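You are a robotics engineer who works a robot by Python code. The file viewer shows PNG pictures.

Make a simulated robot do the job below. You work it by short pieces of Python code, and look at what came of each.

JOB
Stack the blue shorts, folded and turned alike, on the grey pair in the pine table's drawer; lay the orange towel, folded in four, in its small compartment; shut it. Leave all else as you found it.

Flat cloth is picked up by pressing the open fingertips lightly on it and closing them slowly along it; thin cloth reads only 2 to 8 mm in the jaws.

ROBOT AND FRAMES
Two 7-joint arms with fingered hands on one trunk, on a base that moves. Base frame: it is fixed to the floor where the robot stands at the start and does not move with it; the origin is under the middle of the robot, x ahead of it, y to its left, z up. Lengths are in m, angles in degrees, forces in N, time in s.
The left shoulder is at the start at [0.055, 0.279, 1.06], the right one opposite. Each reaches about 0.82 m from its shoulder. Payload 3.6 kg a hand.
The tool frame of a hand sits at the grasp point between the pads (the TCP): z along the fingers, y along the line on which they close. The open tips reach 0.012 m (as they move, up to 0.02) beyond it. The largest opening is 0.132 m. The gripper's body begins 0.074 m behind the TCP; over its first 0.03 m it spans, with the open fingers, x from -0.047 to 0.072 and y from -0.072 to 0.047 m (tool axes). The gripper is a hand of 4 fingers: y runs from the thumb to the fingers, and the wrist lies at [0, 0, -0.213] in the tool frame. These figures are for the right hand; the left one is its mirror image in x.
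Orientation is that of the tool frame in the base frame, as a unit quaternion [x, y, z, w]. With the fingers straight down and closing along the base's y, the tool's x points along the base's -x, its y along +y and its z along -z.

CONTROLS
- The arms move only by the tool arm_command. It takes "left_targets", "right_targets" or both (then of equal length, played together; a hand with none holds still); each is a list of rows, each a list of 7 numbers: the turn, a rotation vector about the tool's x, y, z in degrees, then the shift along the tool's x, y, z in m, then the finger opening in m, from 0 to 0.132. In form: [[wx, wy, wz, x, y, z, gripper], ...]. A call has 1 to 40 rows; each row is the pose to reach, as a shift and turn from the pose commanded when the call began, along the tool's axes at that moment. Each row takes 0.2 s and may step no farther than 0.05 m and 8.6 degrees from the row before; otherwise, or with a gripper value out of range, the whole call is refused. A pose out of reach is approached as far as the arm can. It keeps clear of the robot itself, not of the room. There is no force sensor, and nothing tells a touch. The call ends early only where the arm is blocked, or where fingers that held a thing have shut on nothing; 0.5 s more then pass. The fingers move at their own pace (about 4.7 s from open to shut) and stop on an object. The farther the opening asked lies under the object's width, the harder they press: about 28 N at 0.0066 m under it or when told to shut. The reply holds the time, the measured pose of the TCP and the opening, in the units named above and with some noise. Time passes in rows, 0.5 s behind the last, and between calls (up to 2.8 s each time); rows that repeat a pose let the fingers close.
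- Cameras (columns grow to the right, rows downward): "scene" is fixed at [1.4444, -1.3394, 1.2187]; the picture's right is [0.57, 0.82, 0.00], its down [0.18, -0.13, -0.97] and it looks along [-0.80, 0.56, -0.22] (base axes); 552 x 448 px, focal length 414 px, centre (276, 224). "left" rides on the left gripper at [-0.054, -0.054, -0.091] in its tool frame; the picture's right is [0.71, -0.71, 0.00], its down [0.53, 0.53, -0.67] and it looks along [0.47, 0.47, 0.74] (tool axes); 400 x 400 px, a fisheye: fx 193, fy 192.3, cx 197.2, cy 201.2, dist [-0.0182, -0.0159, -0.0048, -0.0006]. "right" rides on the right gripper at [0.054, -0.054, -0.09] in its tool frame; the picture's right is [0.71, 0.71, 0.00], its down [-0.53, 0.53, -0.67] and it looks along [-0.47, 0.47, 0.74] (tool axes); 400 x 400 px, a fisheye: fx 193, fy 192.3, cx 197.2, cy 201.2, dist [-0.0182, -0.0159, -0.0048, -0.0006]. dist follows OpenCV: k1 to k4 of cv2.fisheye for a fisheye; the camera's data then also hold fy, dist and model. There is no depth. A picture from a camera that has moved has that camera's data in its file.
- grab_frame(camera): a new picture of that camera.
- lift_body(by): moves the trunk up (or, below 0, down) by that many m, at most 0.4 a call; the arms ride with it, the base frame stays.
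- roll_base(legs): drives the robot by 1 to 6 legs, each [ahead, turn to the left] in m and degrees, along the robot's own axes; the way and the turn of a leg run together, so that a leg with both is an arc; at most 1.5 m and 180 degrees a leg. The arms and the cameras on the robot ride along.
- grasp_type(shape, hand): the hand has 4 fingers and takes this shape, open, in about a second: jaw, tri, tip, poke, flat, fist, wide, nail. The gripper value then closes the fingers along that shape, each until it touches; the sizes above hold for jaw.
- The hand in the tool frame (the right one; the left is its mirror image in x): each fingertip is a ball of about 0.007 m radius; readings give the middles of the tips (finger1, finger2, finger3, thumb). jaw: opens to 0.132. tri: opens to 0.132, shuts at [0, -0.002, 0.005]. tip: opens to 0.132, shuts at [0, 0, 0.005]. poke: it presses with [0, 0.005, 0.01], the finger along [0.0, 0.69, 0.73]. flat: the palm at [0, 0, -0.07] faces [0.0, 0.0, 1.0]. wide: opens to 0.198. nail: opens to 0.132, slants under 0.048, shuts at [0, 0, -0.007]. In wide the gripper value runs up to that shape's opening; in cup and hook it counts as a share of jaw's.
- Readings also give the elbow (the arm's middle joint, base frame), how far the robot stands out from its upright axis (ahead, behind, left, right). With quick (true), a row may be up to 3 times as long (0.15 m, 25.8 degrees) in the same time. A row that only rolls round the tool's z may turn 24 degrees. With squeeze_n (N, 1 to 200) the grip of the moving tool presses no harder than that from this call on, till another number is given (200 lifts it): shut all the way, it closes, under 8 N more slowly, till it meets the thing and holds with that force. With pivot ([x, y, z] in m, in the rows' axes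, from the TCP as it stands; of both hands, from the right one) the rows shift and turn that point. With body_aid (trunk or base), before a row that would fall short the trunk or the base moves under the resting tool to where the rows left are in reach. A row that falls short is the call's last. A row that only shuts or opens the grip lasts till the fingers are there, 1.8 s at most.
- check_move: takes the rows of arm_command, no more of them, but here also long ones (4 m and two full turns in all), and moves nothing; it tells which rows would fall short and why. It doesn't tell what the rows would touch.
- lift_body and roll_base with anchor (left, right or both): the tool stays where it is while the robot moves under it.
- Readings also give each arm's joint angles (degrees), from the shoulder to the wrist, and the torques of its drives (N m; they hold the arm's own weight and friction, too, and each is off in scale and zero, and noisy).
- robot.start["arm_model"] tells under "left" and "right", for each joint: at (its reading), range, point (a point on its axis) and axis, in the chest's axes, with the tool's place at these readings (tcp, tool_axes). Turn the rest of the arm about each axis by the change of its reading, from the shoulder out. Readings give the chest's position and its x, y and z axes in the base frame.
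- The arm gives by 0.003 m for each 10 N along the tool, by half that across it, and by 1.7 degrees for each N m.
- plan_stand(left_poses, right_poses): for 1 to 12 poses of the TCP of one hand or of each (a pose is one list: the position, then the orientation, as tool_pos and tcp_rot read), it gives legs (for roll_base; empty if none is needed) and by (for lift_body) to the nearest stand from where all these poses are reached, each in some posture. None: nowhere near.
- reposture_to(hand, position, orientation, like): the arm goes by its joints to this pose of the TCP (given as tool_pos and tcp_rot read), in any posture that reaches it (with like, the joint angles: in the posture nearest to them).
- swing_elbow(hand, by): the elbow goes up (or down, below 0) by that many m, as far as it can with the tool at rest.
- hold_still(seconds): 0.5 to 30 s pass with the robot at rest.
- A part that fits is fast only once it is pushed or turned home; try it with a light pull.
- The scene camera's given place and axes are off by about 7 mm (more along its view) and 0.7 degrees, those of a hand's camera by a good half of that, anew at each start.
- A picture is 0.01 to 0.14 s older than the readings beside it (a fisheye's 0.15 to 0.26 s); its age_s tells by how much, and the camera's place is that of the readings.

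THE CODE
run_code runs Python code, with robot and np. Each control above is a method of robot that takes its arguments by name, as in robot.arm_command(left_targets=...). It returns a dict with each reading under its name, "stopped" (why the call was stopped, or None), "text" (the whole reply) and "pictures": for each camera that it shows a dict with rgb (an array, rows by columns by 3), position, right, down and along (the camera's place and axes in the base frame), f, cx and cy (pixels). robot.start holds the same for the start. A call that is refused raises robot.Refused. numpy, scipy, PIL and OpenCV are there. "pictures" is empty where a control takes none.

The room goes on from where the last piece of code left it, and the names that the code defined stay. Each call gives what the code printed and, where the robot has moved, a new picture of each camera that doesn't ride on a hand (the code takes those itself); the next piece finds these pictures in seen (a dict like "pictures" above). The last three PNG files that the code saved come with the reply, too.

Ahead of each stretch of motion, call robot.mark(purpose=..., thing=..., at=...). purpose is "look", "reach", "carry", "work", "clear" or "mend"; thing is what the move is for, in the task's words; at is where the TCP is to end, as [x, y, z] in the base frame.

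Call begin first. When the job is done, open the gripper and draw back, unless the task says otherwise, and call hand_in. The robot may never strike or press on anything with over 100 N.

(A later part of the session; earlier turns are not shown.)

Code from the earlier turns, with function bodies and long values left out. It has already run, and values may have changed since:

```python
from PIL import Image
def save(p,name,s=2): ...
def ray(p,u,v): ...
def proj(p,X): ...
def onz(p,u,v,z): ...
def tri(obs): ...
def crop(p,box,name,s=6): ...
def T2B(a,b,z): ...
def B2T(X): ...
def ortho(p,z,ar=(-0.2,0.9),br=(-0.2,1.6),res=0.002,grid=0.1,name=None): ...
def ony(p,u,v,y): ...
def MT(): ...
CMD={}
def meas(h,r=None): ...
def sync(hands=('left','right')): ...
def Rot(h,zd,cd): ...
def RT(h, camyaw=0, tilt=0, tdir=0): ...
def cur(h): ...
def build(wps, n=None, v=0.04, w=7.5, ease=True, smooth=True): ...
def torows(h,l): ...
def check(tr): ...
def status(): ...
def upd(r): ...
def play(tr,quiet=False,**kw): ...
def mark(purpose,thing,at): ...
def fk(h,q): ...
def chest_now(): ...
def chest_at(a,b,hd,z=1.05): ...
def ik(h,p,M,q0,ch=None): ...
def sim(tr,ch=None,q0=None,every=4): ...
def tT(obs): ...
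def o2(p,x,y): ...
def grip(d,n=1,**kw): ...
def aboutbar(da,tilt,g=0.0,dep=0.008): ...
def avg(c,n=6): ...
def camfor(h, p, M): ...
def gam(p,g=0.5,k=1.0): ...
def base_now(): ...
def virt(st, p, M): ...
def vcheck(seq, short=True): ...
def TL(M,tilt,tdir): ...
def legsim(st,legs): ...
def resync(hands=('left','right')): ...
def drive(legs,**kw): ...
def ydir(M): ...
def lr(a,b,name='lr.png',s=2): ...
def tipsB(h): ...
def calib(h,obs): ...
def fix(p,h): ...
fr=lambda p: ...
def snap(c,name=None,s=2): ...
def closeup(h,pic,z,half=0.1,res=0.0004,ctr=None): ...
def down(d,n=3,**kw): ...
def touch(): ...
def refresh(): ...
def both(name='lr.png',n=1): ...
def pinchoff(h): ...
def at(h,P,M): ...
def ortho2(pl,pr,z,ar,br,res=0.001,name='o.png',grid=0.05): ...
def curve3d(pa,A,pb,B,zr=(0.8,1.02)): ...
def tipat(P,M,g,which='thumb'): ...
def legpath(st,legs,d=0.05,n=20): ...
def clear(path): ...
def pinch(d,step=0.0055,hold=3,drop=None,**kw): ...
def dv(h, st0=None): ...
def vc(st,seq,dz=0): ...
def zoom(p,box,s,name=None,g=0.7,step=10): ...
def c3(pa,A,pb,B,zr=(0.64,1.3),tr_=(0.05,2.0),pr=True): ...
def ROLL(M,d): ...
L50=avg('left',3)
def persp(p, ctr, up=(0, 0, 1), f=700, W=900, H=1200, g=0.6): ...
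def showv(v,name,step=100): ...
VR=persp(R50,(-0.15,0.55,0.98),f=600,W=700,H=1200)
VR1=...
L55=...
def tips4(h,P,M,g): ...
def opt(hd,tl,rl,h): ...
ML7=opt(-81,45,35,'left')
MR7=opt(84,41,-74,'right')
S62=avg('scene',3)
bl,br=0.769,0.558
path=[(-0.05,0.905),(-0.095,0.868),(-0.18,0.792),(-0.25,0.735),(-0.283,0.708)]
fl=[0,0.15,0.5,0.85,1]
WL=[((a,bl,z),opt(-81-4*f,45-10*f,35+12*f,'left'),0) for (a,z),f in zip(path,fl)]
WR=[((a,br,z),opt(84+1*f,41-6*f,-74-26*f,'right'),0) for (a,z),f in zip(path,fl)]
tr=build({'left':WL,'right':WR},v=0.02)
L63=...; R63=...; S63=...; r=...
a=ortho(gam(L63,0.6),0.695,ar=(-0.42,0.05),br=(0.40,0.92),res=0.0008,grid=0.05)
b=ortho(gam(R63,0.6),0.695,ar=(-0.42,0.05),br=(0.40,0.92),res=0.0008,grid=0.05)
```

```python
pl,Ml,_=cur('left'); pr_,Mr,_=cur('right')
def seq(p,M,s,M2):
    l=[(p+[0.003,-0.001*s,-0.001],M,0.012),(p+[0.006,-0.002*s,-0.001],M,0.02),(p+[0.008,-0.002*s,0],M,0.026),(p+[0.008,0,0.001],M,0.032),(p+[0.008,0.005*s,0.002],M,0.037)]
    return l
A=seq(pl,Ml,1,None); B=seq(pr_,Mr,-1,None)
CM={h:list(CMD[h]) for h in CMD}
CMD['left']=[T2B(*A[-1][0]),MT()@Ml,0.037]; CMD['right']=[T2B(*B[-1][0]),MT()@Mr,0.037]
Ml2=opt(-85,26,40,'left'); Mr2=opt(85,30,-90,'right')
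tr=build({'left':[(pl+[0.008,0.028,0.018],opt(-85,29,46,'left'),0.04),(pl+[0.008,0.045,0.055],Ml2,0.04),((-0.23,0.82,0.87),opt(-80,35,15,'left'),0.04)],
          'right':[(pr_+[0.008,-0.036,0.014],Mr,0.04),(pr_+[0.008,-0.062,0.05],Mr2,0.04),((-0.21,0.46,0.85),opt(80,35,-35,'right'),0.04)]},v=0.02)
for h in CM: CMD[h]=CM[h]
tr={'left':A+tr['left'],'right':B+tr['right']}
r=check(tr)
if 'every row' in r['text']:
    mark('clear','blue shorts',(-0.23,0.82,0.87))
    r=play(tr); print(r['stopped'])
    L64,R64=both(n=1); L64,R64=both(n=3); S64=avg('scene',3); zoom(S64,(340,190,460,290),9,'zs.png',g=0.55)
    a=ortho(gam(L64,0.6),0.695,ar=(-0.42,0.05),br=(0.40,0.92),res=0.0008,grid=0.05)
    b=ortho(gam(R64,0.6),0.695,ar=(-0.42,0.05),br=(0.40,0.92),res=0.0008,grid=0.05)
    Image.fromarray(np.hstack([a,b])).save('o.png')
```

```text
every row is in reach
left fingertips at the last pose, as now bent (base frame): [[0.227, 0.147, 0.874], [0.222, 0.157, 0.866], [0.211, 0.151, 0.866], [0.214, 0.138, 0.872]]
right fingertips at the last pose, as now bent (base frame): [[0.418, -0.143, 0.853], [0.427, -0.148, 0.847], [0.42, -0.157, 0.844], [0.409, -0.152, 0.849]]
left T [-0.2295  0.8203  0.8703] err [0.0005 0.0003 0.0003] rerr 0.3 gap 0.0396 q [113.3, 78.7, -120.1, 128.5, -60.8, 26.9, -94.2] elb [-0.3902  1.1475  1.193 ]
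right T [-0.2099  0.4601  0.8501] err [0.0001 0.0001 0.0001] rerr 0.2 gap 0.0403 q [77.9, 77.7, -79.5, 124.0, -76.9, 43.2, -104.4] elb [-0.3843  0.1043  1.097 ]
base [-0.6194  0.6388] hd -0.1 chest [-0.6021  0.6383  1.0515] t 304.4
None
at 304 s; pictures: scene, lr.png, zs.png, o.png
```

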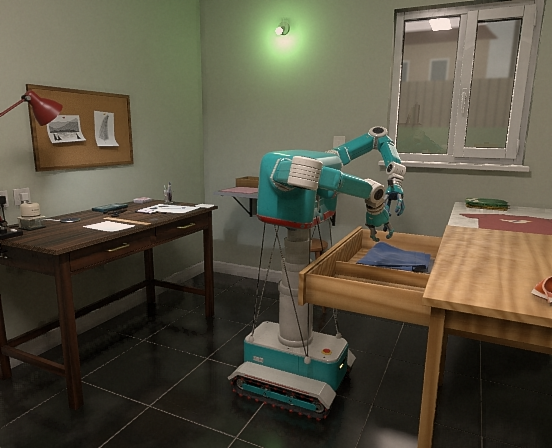

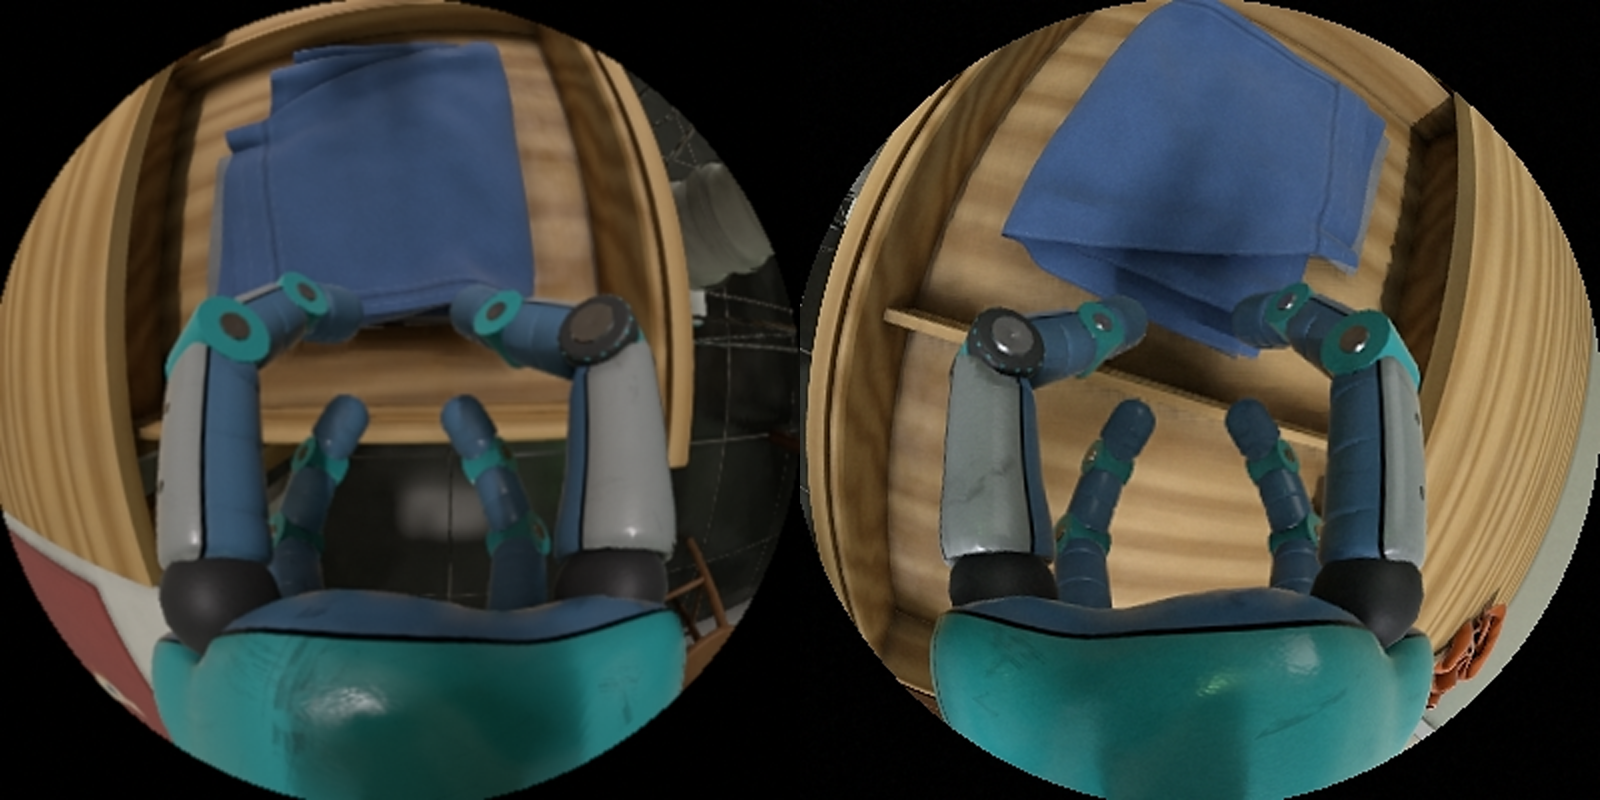

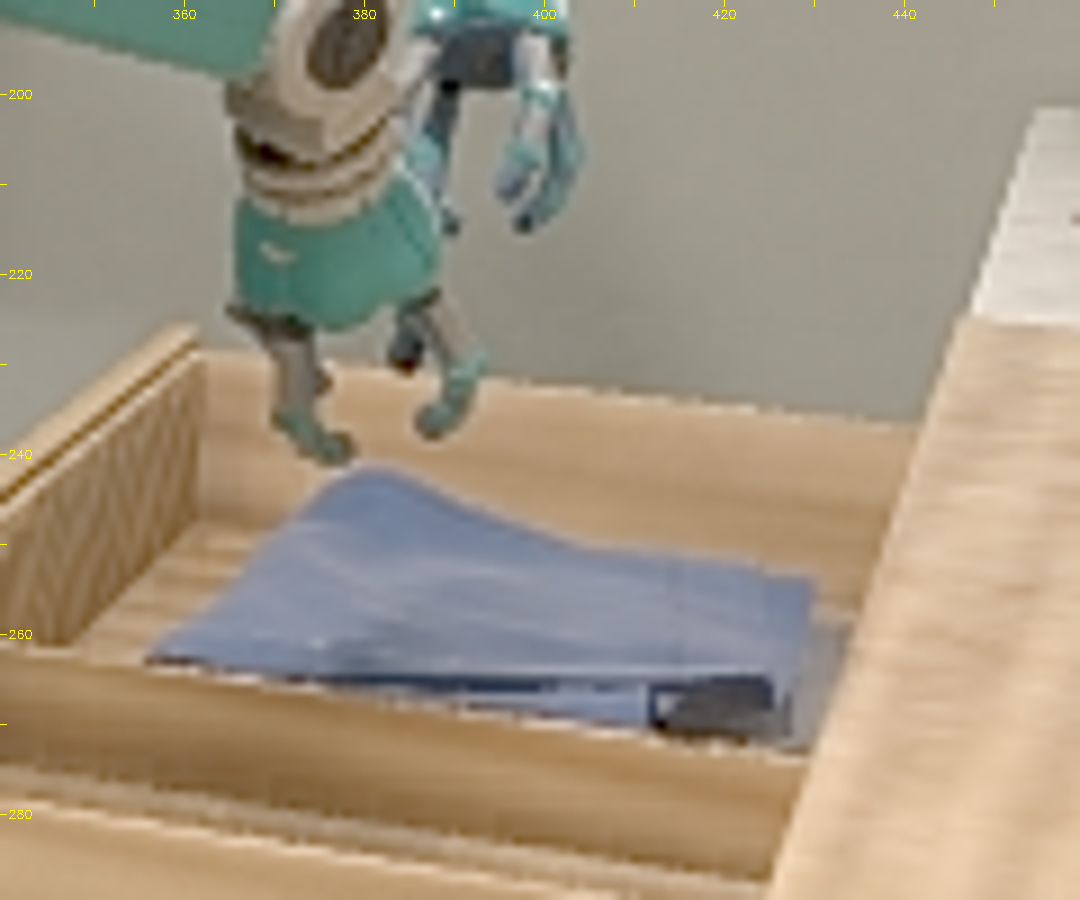

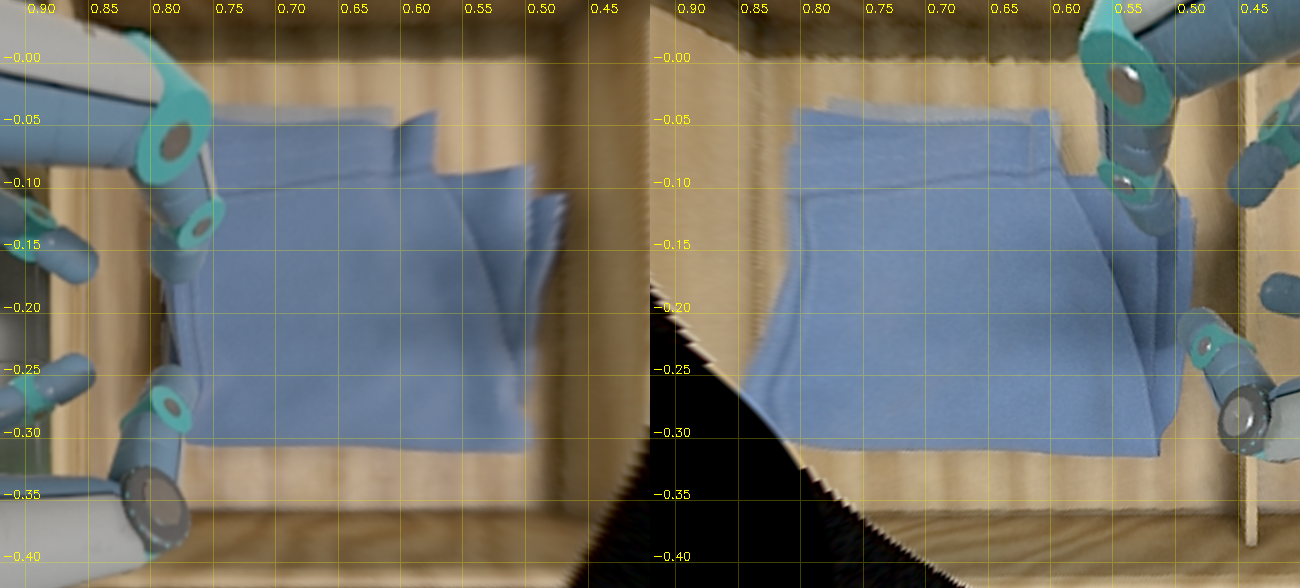

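```python
for uv,b_ in [((380,241.5),0.785),((405,250),0.78),((429.5,253.5),0.77),((356,262.5),0.515),((425,265),0.585),((412,265.5),0.52)]:
    d=ray(S64,*uv); C=S64['position']; t=(b_-B2T(C)[1])/(MT().T@d)[1]; print(uv,np.round(B2T(C+t*d),3))
zoom(L64,(90,10,290,180),6,'zl.png',g=0.55)
a=ortho(gam(L50,0.7),0.82,ar=(0.15,0.65),br=(-0.1,0.4),res=0.0008,grid=0.05)
b=ortho(gam(L55,0.7),0.82,ar=(0.15,0.65),br=(-0.1,0.4),res=0.0008,grid=0.05)
Image.fromarray(np.hstack([a,b])).save('o.png')
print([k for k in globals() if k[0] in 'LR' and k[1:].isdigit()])
```

```text
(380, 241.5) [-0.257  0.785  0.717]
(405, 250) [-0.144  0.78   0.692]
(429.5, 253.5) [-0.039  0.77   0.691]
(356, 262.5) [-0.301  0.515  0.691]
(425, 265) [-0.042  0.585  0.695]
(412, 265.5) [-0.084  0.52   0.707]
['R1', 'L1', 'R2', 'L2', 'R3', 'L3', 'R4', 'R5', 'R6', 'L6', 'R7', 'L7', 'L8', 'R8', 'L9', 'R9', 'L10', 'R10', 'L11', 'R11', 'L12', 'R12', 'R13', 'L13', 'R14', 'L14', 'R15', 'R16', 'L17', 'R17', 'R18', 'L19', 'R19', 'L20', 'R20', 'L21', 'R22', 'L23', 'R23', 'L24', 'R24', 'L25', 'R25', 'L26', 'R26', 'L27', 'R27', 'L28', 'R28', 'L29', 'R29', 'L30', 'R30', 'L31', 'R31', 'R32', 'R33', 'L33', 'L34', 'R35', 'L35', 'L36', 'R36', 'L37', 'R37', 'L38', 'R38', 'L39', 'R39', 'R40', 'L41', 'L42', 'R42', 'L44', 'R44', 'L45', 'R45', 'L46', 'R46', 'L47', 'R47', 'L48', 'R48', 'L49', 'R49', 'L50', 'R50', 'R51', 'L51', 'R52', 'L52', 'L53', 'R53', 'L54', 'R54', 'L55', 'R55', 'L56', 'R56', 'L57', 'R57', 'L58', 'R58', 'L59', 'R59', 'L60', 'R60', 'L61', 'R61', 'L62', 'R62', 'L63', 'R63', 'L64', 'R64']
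at 304 s; pictures: zl.png, o.png
```

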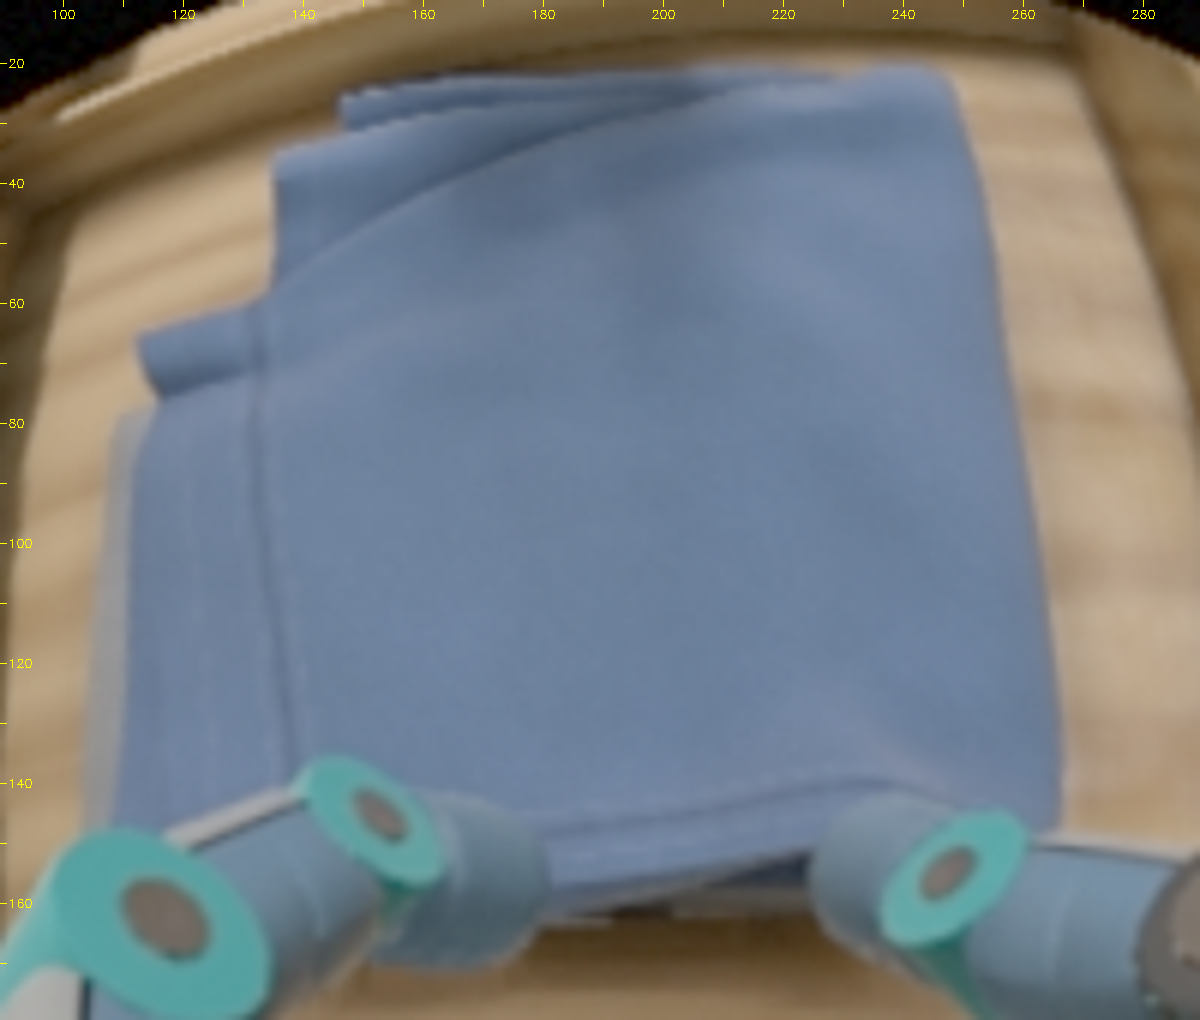

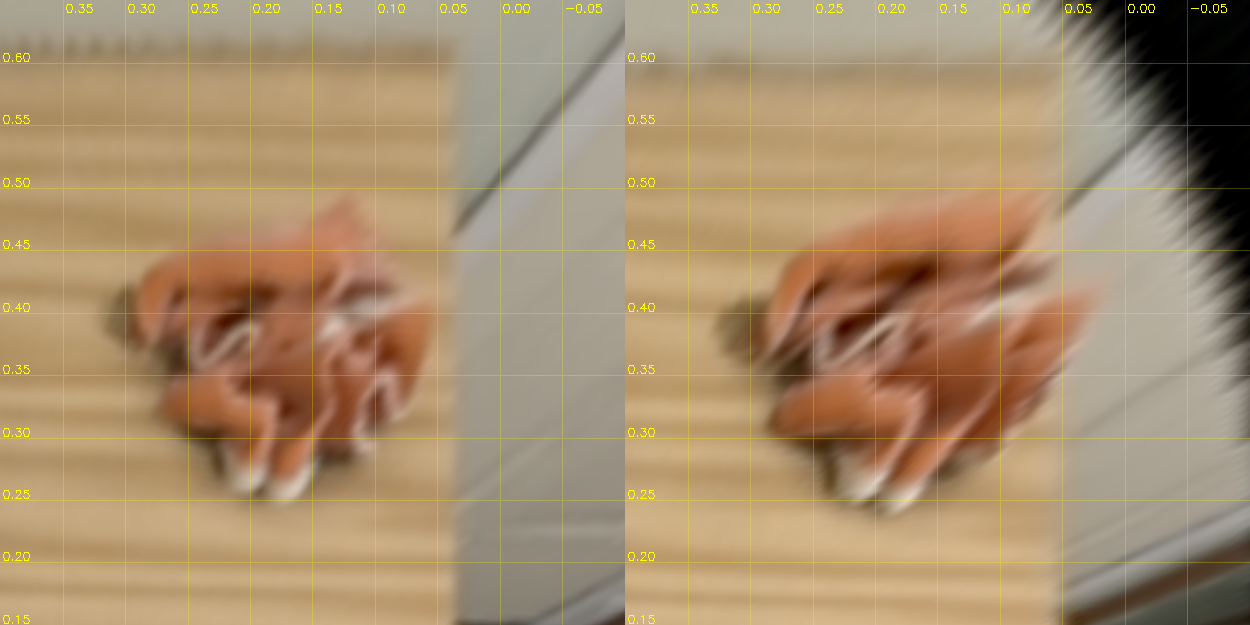

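```python
Mp=opt(-80,8,15,'left')
tr=build({'left':[((-0.262,0.762,0.76),Mp,0.035),((-0.266,0.757,0.722),Mp,0.035)]},v=0.035)
tr['left']+= [(np.array([-0.266,0.757,z]),Mp,0.035) for z in (0.713,0.707,0.703)]
r=check(tr); sim(tr,every=100)
if 'every row' in r['text']:
    mark('work','blue shorts (pat the fold)',(-0.266,0.757,0.703))
    r=play(tr); print(r['stopped'],r['left_fingertips'],r['left_joint torques'])
    L65,R65=both(n=1); S65=avg('scene',2); zoom(S65,(340,190,460,290),9,'zs.png',g=0.55)
```

```text
every row is in reach
left fingertips at the last pose, as now bent (base frame): [[0.244, 0.068, 0.701], [0.228, 0.101, 0.696], [0.194, 0.085, 0.695], [0.211, 0.051, 0.699]]
left 0 [-0.234  0.812  0.861] [ 116.   75. -123.  129.  -66.   25.  -88.] e 0.0 0.0 elb [-0.38  1.13  1.2 ]
left 9 [-0.266  0.757  0.703] [ 109.   33. -130.  119. -106.   28.  -30.] e 0.0 0.0 elb [-0.26  0.95  1.15]
left T [-0.2662  0.7563  0.7082] err [-0.0002 -0.0007  0.0052] rerr 0.2 gap 0.0349 q [108.1, 35.7, -127.2, 119.6, -104.4, 31.0, -33.0] elb [-0.2618  0.9634  1.1491]
right T [-0.2105  0.4599  0.8501] err [-0.0005 -0.0001  0.0001] rerr 0.2 gap 0.0403 q [77.9, 77.8, -79.5, 124.0, -76.9, 43.2, -104.4] elb [-0.3845  0.1041  1.0959]
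base [-0.6194  0.6388] hd -0.1 chest [-0.6029  0.6383  1.0508] t 306.9
None [[-0.0237, 0.0001, 0.0045], [0.0001, 0.0241, 0.0047], [0.022, 0.0006, 0.0041], [-0.0003, -0.0238, 0.005]] [11.17, 1.74, 2.32, -0.39, -0.11, 0.0, -0.14]
at 307 s; pictures: scene, lr.png, zs.png
```

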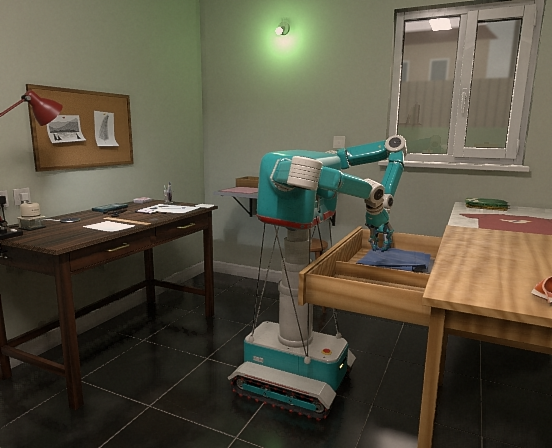

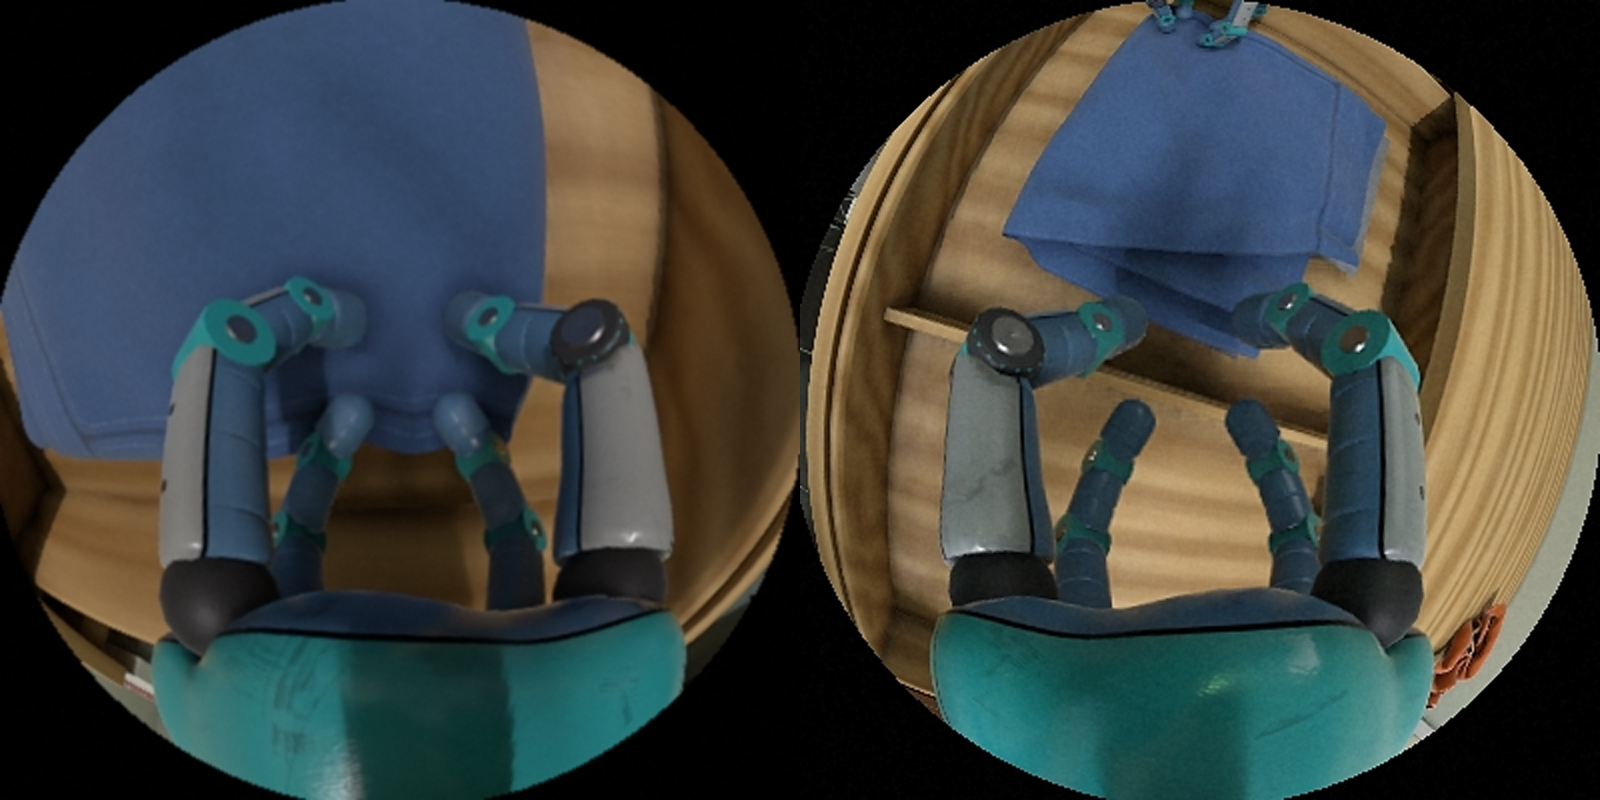

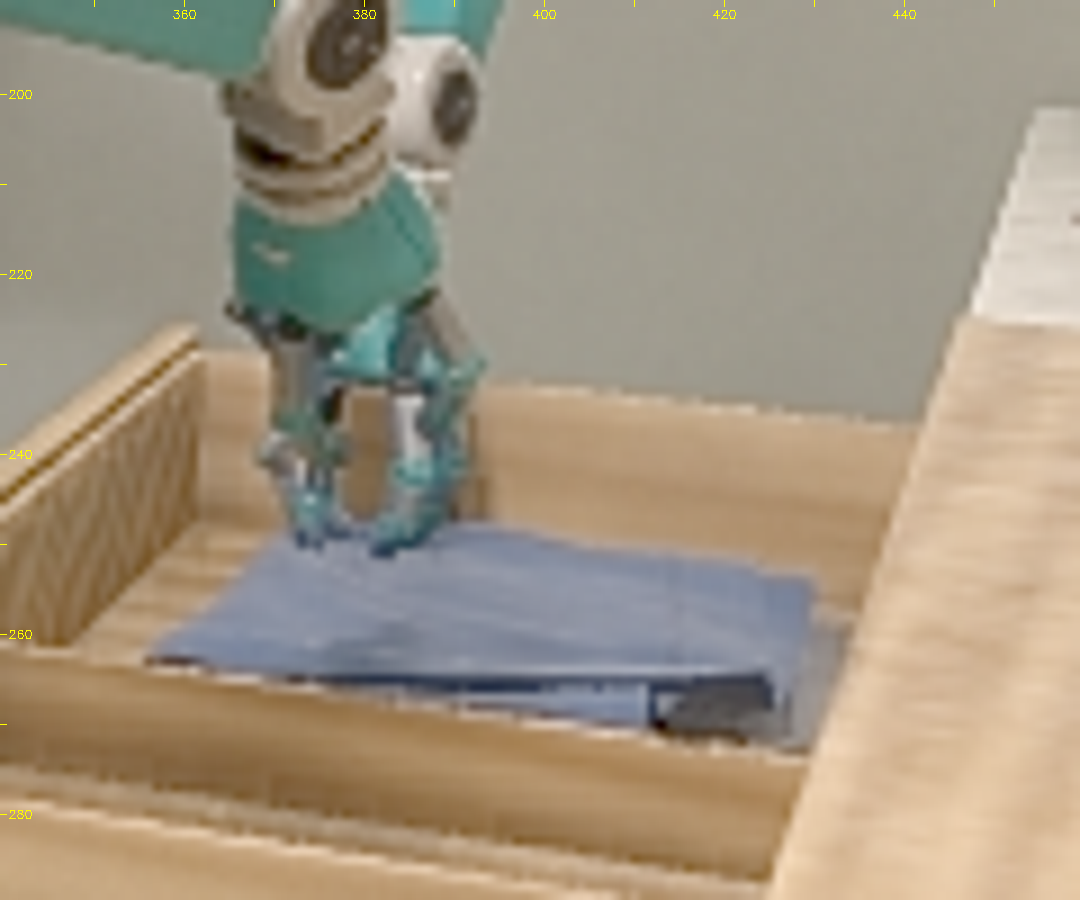

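```python
tr=build({'left':[((-0.266,0.757,0.76),Mp,0.04),((-0.25,0.75,0.88),opt(-62,28,8,'left'),0.06),((-0.24,0.74,1.02),RT('left',-45,50,-45),0.08)],
          'right':[((-0.23,0.43,0.89),opt(62,34,-27,'right'),0.045),((-0.27,0.37,0.97),opt(28,32,-13,'right'),0.06),((-0.30,0.33,1.04),RT('right',-5,30,-5),0.07)]})
r=check(tr); sim(tr,every=100)
```

```text
left hand would fall short: row 16, 17 (row 16: joint 3, 4, 5 at its end (1 is at the shoulder); short by 0.01 m and 2.0 degrees; another posture of the arm reaches the last pose; with body_aid the robot looks for a place from which the rows are in reach)
right hand would fall short: row 9, 10, 11, 12, 13, 14, 15, 16, 17 (row 9: joint 4 at its end (1 is at the shoulder); short by 0.018 m and 8.0 degrees; another posture of the arm reaches the last pose; with body_aid the robot looks for a place from which the rows are in reach)
left fingertips at the last pose, as now bent (base frame): [[0.269, 0.088, 1.03], [0.248, 0.093, 1.004], [0.24, 0.062, 1.005], [0.261, 0.055, 1.03]]
right fingertips at the last pose, as now bent (base frame): [[0.433, -0.317, 1.045], [0.403, -0.332, 1.025], [0.386, -0.297, 1.026], [0.416, -0.284, 1.044]]
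left 0 [-0.266  0.757  0.71 ] [ 108.   36. -127.  119. -104.   31.  -33.] e 0.0 0.0 elb [-0.26  0.96  1.15]
left 16 [-0.24  0.74  1.02] [ 164.   60. -145.  142. -146.   11.   65.] e 7.5 2.1 elb [-0.47  1.04  1.35]
right 0 [-0.212  0.456  0.855] [  78.   79.  -80.  125.  -78.   42. -101.] e 0.0 0.0 elb [-0.39  0.1   1.1 ]
right 16 [-0.3   0.33  1.04] [ 64.  80.  -7. 142. -76. 113.  35.] e 10.6 3.1 elb [-0.42  0.08  1.1 ]
at 307 s; pictures: scene
```

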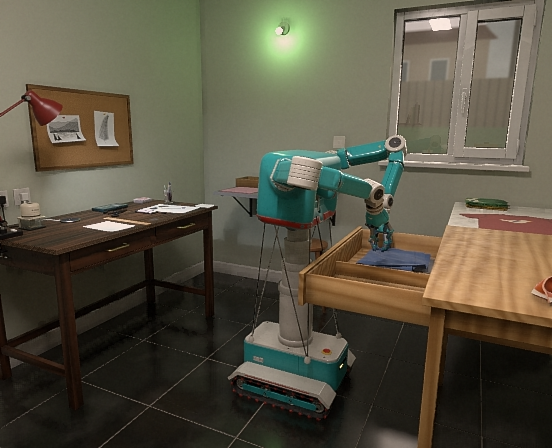

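```python
tr=build({'left':[((-0.264,0.757,0.76),Mp,0.04),((-0.21,0.74,0.87),opt(-52,24,8,'left'),0.06),((-0.14,0.72,0.98),RT('left',-28,42,-28),0.08)],
          'right':[((-0.20,0.43,0.89),opt(62,32,-27,'right'),0.045),((-0.19,0.38,0.96),opt(35,26,-13,'right'),0.06),((-0.185,0.34,1.02),RT('right',10,20,10),0.07)]})
r=check(tr); sim(tr,every=100)
st=base_now(); print(st)
def drawerclear(path):
    # distance from column/cable region (robot x -0.17..0.17, y +-0.18) to the open drawer
    out=[]
    for a,b,h in path:
        c,s=np.cos(np.radians(h)),np.sin(np.radians(h)); dm=9
        for x in (-0.17,0,0.17):
            for y in (-0.18,0,0.18):
                pa,pb=a+x*c-y*s,b+x*s+y*c
                dm=min(dm,np.hypot(max(-0.40-pa,0,pa-0.64),max(0.07-pb,0,pb-0.93)),np.hypot(max(-0.445-pa,0,pa),max(0.43-pb,0,pb-0.58)))
        out.append(dm)
    return np.array(out)
for legs in [[(-0.26,-90),(0.62,0),(0.95,90),(0.22,90)],[(-0.25,-75),(0.72,0),(1.15,165),(0.05,0)],[(-0.24,-80),(0.85,0),(0.9,150),(0.1,20)]]:
    P=legpath(st,legs); print(legs,'end',np.round(P[-1],3),'minb',P[:,1].min().round(2),'mina',P[:,0].min().round(2),'legs',clear(P)[:,0].min(),'drawer',[drawerclear(P[i*20+1:i*20+21]).min().round(3) for i in range(len(legs))])
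```

```text
every row is in reach
left fingertips at the last pose, as now bent (base frame): [[0.362, 0.127, 0.987], [0.337, 0.126, 0.965], [0.338, 0.093, 0.966], [0.363, 0.093, 0.987]]
right fingertips at the last pose, as now bent (base frame): [[0.529, -0.243, 1.021], [0.501, -0.266, 1.008], [0.477, -0.237, 1.008], [0.504, -0.215, 1.021]]
left 0 [-0.266  0.757  0.709] [ 108.   36. -127.  119. -104.   31.  -33.] e 0.0 0.0 elb [-0.26  0.96  1.15]
left 15 [-0.14  0.72  0.98] [ 128.   57. -109.  125. -112.   44.   36.] e 0.0 0.0 elb [-0.34  1.04  1.26]
right 0 [-0.209  0.457  0.854] [  78.   78.  -80.  124.  -78.   43. -101.] e 0.0 0.0 elb [-0.39  0.1   1.1 ]
right 15 [-0.185  0.34   1.02 ] [105.  88. -76. 122. -79.  81.   3.] e 0.0 0.0 elb [-0.43  0.1   1.19]
[-0.6194  0.6388 -0.1   ]
[(-0.26, -90), (0.62, 0), (0.95, 90), (0.22, 90)] end [ 0.008 -0.332 89.9  ] minb -0.43 mina -0.74 legs 0.092 drawer [np.float64(0.032), np.float64(0.11), np.float64(0.136), np.float64(0.225)]
[(-0.25, -75), (0.72, 0), (1.15, 165), (0.05, 0)] end [ 0.217  0.187 89.9  ] minb -0.22 mina -0.77 legs 0.0 drawer [np.float64(0.029), np.float64(0.0), np.float64(0.0), np.float64(0.0)]
[(-0.24, -80), (0.85, 0), (0.9, 150), (0.1, 20)] end [ 0.087 -0.067 89.9  ] minb -0.34 mina -0.75 legs 0.0 drawer [np.float64(0.03), np.float64(0.031), np.float64(0.011), np.float64(0.0)]
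at 307 s; pictures: scene
```

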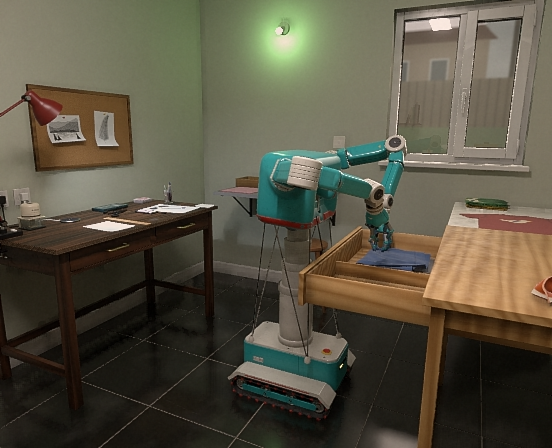

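```python
mark('clear','blue shorts',(-0.14,0.72,0.98))
r=play(tr)
L66,R66=both(n=2); S66=avg('scene',3); zoom(S66,(340,190,460,290),9,'zs.png',g=0.55)
print('stool'); tT([(VR,160,745),(VR1,175,565),(S66,320,246)])
for nm,uv,z in [('desk corner far',(218,205),0.76),('desk corner near',(66,249),0.76),('desk leg far',(211,318),0),('desk leg near',(76,409),0)]:
    print(nm,np.round(B2T(onz(S66,*uv,z)),2))
d=ray(S66,60,107); C=S66['position']
for a_ in (-1.2,-1.35,-1.5): t=(a_-B2T(C)[0])/(MT().T@d)[0]; print('lamp ray',np.round(B2T(C+t*d),2))
```

```text
left T [-0.1395  0.7207  0.9794] err [ 0.0005  0.0007 -0.0006] rerr 0.2 gap 0.0787 q [129.0, 57.0, -110.1, 125.1, -111.5, 43.1, 36.5] elb [-0.3443  1.0366  1.2649]
right T [-0.1849  0.3399  1.02  ] err [ 0.0001 -0.0001  0.    ] rerr 0.3 gap 0.0694 q [104.2, 88.8, -74.8, 122.4, -78.3, 80.7, 2.8] elb [-0.4345  0.1004  1.1859]
base [-0.6194  0.6388] hd -0.1 chest [-0.6023  0.6385  1.0515] t 311.2
stool
[-0.7647  1.4274  0.5159] [[np.float64(-11.8), np.float64(6.6)], [np.float64(15.4), np.float64(10.2)], [np.float64(-1.2), np.float64(-6.7)]]
desk corner far [-1.31  1.08  0.76]
desk corner near [-1.33  0.    0.76]
desk leg far [-1.38  1.05  0.  ]
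desk leg near [-1.42  0.02  0.  ]
lamp ray [-1.2  -0.06  1.29]
lamp ray [-1.35  0.06  1.3 ]
lamp ray [-1.5   0.18  1.31]
at 311 s; pictures: scene, lr.png, zs.png
```

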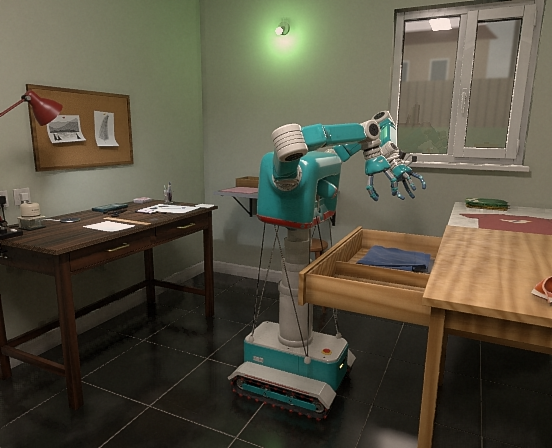

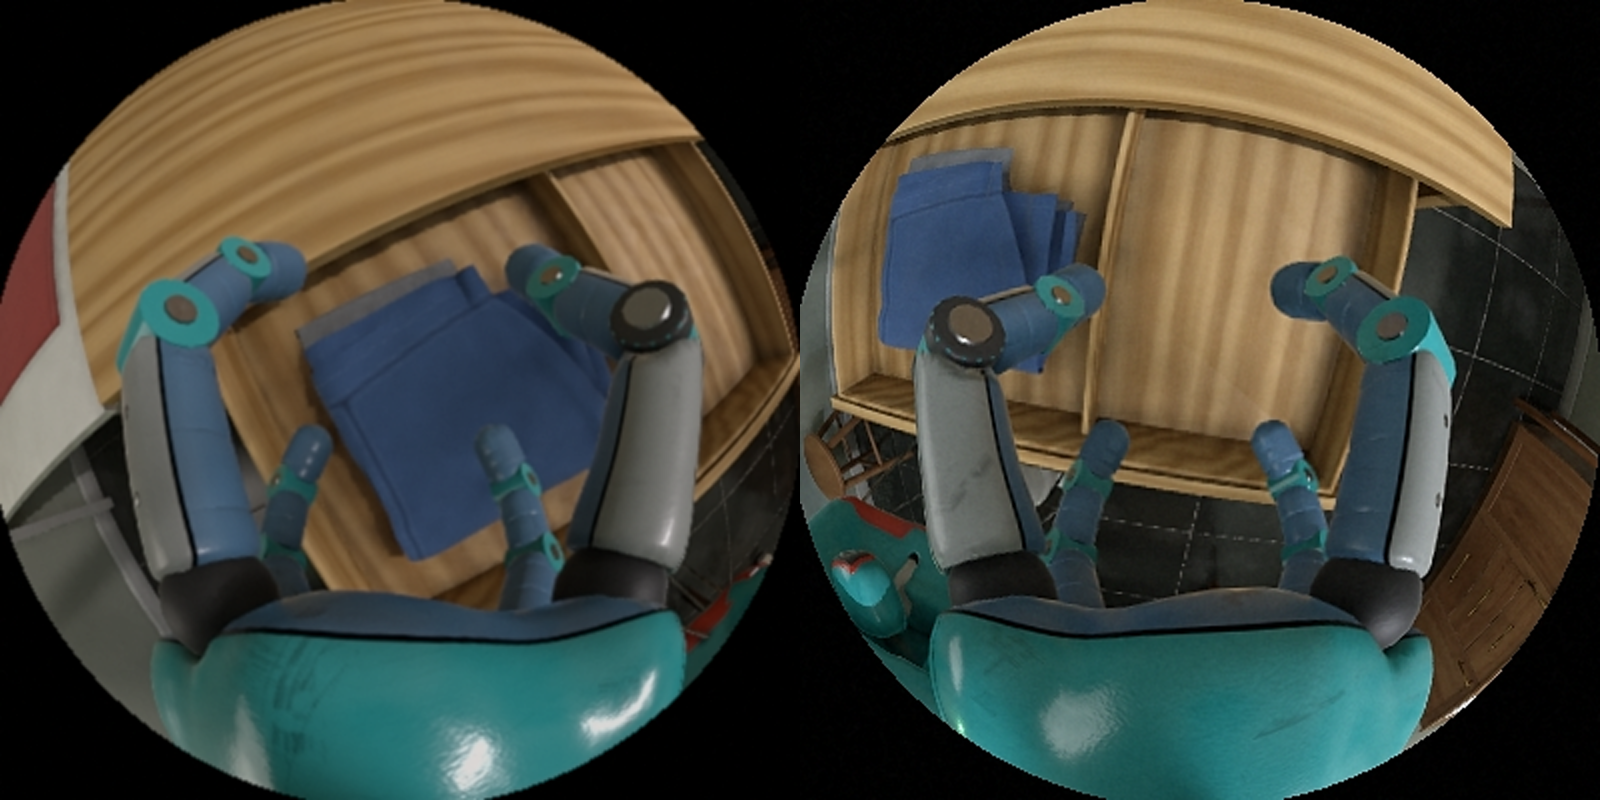

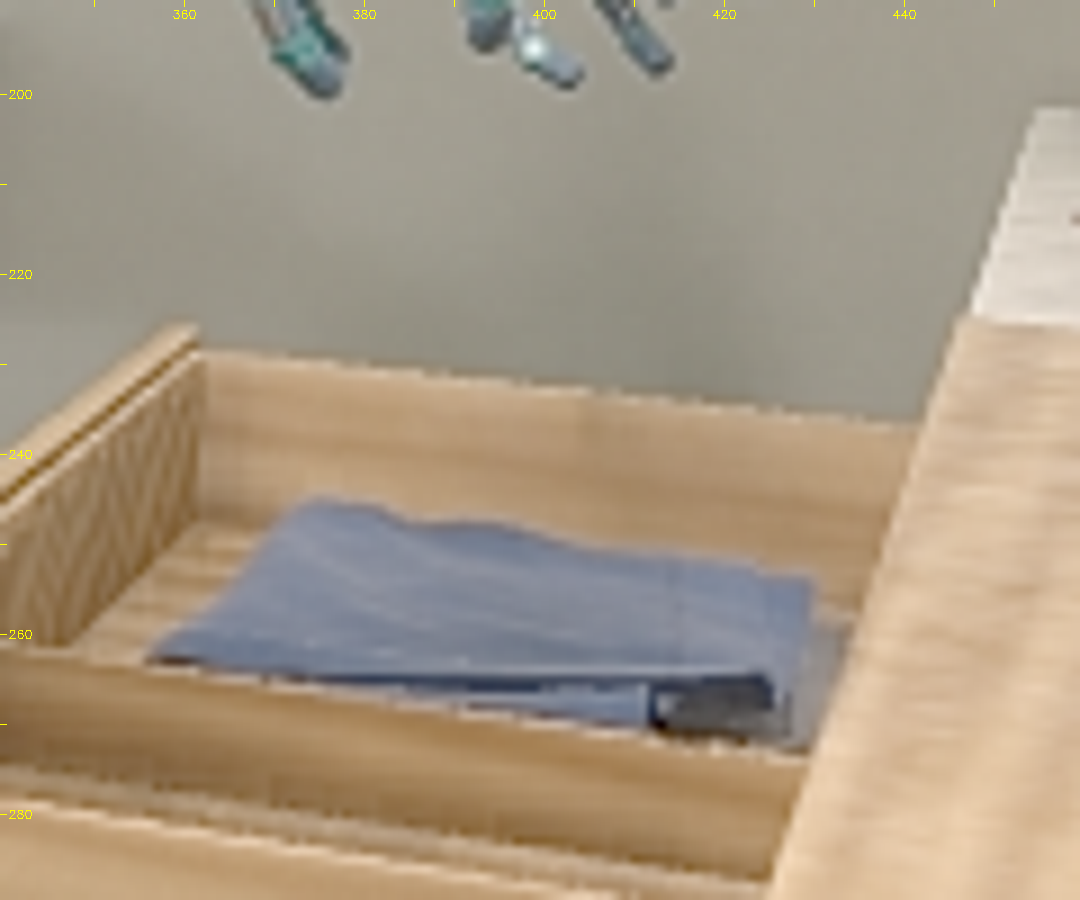

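```python
for x,y in [(1440-800,585),(1480-800,500),(1515-800,425)]: print('cab foot',np.round(B2T(onz(R66,x/2,y/2,0.0)),2))
st=base_now()
from scipy.optimize import least_squares
def mk(x): return [(-0.07,0),(-0.07,-90),(x[0],0),(x[1],90),(0.18,75),(x[2],15)]
s=least_squares(lambda x:np.r_[legpath(st,mk(x))[-1,:2]-[-0.02,-0.29],0.1*(x[2]-0.03)],[0.5,0.9,0.03]); legs=mk(s.x)
P=legpath(st,legs); print(np.round(legs,3).tolist(),'end',np.round(P[-1],3))
print([np.round(P[i*20],2).tolist() for i in range(len(legs)+1)])
print('legs',clear(P)[:,0].min(),'drawer',[drawerclear(P[i*20+1:i*20+21]).min().round(3) for i in range(len(legs))])
def sweep(P,x,y): c,s=np.cos(np.radians(P[:,2])),np.sin(np.radians(P[:,2])); return np.c_[P[:,0]+x*c-y*s,P[:,1]+x*s+y*c]
for nm,(x,y) in {'elbow':(0.19,-0.60),'hand':(0.52,-0.35),'rearL':(-0.26,0.225),'rearR':(-0.26,-0.225)}.items():
    Q=sweep(P,x,y); print(nm,'a',Q[:,0].min().round(2),Q[:,0].max().round(2),'b',Q[:,1].min().round(2),Q[:,1].max().round(2),'lamp',np.linalg.norm(Q-[-1.42,0.1],axis=1).min().round(2))
```

```text
cab foot [-1.41 -1.24  0.  ]
cab foot [-0.83 -1.14  0.  ]
cab foot [-0.44 -1.14  0.  ]
[[-0.07, 0.0], [-0.07, -90.0], [0.525, 0.0], [0.83, 90.0], [0.18, 75.0], [0.03, 15.0]] end [-0.02 -0.29 89.9 ]
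[[-0.62, 0.64, -0.1], [-0.69, 0.64, -0.1], [-0.68, 0.73, -90.1], [-0.68, 0.21, -90.1], [-0.21, -0.37, -0.1], [-0.04, -0.32, 74.9], [-0.02, -0.29, 89.9]]
legs 0.05 drawer [np.float64(0.008), np.float64(0.039), np.float64(0.059), np.float64(0.093), np.float64(0.177), np.float64(0.177)]
elbow a -1.29 0.59 b -0.98 0.54 lamp 0.14
hand a -1.04 0.52 b -0.84 0.29 lamp 0.39
rearL a -0.95 -0.25 b -0.55 1.04 lamp 0.83
rearR a -1.05 0.2 b -0.71 0.99 lamp 0.45
at 311 s; pictures: none, as the robot has not moved
```

```python
mark('reach','orange towel',(0.28,0.15,1.02))
r=drive([(-0.08,0),(-0.07,-90),(0.52,0)]); print(r['stopped'])
if not r['stopped']:
    st=base_now()
    def mk(x): return [(x[0],-st[2]),(x[1],0),(0.18,75),(x[2],15)]
    s=least_squares(lambda x:np.r_[legpath(st,mk(x))[-1,:2]-[-0.02,-0.29],0.1*(x[2]-0.03)],[0.85,0.0,0.03]); legs=mk(s.x)
    if abs(legs[1][0])<0.03:
        def mk(x): return [(x[0],-st[2]),(x[1],75),(x[2],15)]
        s=least_squares(lambda x:np.r_[legpath(st,mk(x))[-1,:2]-[-0.02,-0.29],0.05*(x[2]-0.03)],[0.85,0.18,0.03]); legs=mk(s.x)
    P=legpath(st,legs); print(np.round(legs,3).tolist(),np.round(P[-1],3),'legs',clear(P)[:,0].min(),'drawer',drawerclear(P).min(),'elbow',sweep(P,0.19,-0.6).min(0),sweep(P,0.19,-0.6).max(0))
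```

```text
left T [-0.6137 -0.3125  0.9798] err [0. 0. 0.] rerr 0.0 gap 0.0788 q [128.9, 56.7, -109.9, 125.0, -111.5, 43.2, 36.6] elb [-0.2977 -0.1086  1.2648]
right T [-0.9942 -0.2679  1.0202] err [0. 0. 0.] rerr 0.0 gap 0.0695 q [104.1, 88.9, -74.7, 122.6, -78.5, 81.0, 2.9] elb [-1.2333 -0.019   1.1859]
base [-0.6956  0.1677] hd -89.8 chest [-0.6953  0.1501  1.0515] t 319.3
None
[[0.769, 89.8], [0.048, 0.0], [0.18, 75.0], [0.03, 15.0]] [-0.02 -0.29 90.  ] legs 0.05 drawer 0.11328596387660578 elbow [-1.2949 -0.9801] [ 0.5936 -0.0244]
at 319 s; pictures: scene
```

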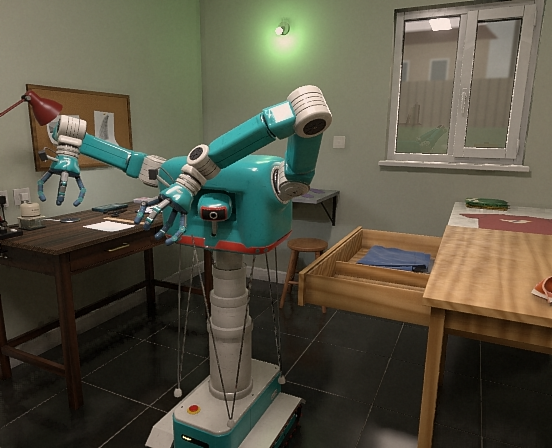

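```python
def mk(x): return [(x[0],-st[2]),(x[1],70),(x[2],20)]
s=least_squares(lambda x:np.r_[legpath(st,mk(x))[-1,:2]-[-0.03,-0.305],0.05*(x[2]-0.02)],[0.85,0.18,0.03]); legs=mk(s.x)
P=legpath(st,legs); print(np.round(legs,3).tolist(),np.round(P[-1],3),'legs',clear(P)[:,0].min(),'drawer',drawerclear(P).min(),'elbow',sweep(P,0.19,-0.6).min(0),sweep(P,0.19,-0.6).max(0))
if clear(P)[:,0].min()>0.05 and sweep(P,0.19,-0.6)[:,1].min()>-1.02 and sweep(P,0.19,-0.6)[:,0].max()<0.6:
    r=drive(legs); print(r['stopped'])
    L67,R67=both(n=1); L67,R67=both(n=4)
```

```text
[[0.79, 89.8], [0.205, 70.0], [0.02, 20.0]] [-0.03  -0.305 90.   ] legs 0.065 drawer 0.11348725627243128 elbow [-1.2949 -0.9932] [ 0.5847 -0.0244]
STOPPED: stopped in leg 2: the robot was blocked; the commanded pose is now the measured one
clock: 327.4
left_tool_pos: [0.9215, -0.2138, 0.9791]
left_tcp_rot: [0.743, -0.566, -0.048, -0.354]
left_finger_gap: 0.079
left_shape: jaw
left_fingertips: [[-0.0457, 0.0002, 0.0054], [0.0006, 0.0455, 0.0046], [0.0464, -0.0002, 0.0052], [0.0, -0.0461, 0.0048]]
left_joint angles: [128.7, 57.3, -109.9, 125.2, -111.5, 43.2, 36.3]
left_joint torques: [12.68, 1.33, 5.46, -2.03, -0.2, 0.01, -0.08]
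left_elbow: [0.6, -0.41, 1.264]
right_tool_pos: [1.3053, -0.2684, 1.0191]
right_tcp_rot: [0.882, 0.437, 0.055, -0.166]
right_finger_gap: 0.0696
right_shape: jaw
right_fingertips: [[0.0409, -0.0007, 0.0057], [0.0003, 0.0424, 0.0065], [-0.0412, -0.0006, 0.005], [0.0002, -0.0418, 0.0055]]
right_joint angles: [103.9, 89.0, -74.7, 122.3, -78.7, 80.9, 3.3]
right_joint torques: [10.93, 1.7, 4.29, -1.55, -0.23, -0.26, 0.07]
right_elbow: [1.536, -0.5258, 1.185]
trunk travel left (down, up): [-0.329, 0.347]
ro
left T [0.1913 0.1496 0.9791] err [0. 0. 0.] rerr 0.0 gap 0.079 q [128.7, 57.3, -109.9, 125.2, -111.5, 43.2, 36.3] elb [-0.1853  0.1444  1.264 ]
right T [ 0.4939 -0.0927  1.0191] err [0. 0. 0.] rerr 0.0 gap 0.0696 q [103.9, 89.0, -74.7, 122.3, -78.7, 80.9, 3.3] elb [ 0.5614 -0.4317  1.185 ]
base [ 0.0034 -0.302 ] hd 57.9 chest [ 0.0156 -0.2866  1.0515] t 327.4
stopped in leg 2: the robot was blocked; the commanded pose is now the measured one
at 327 s; pictures: scene, lr.png
```

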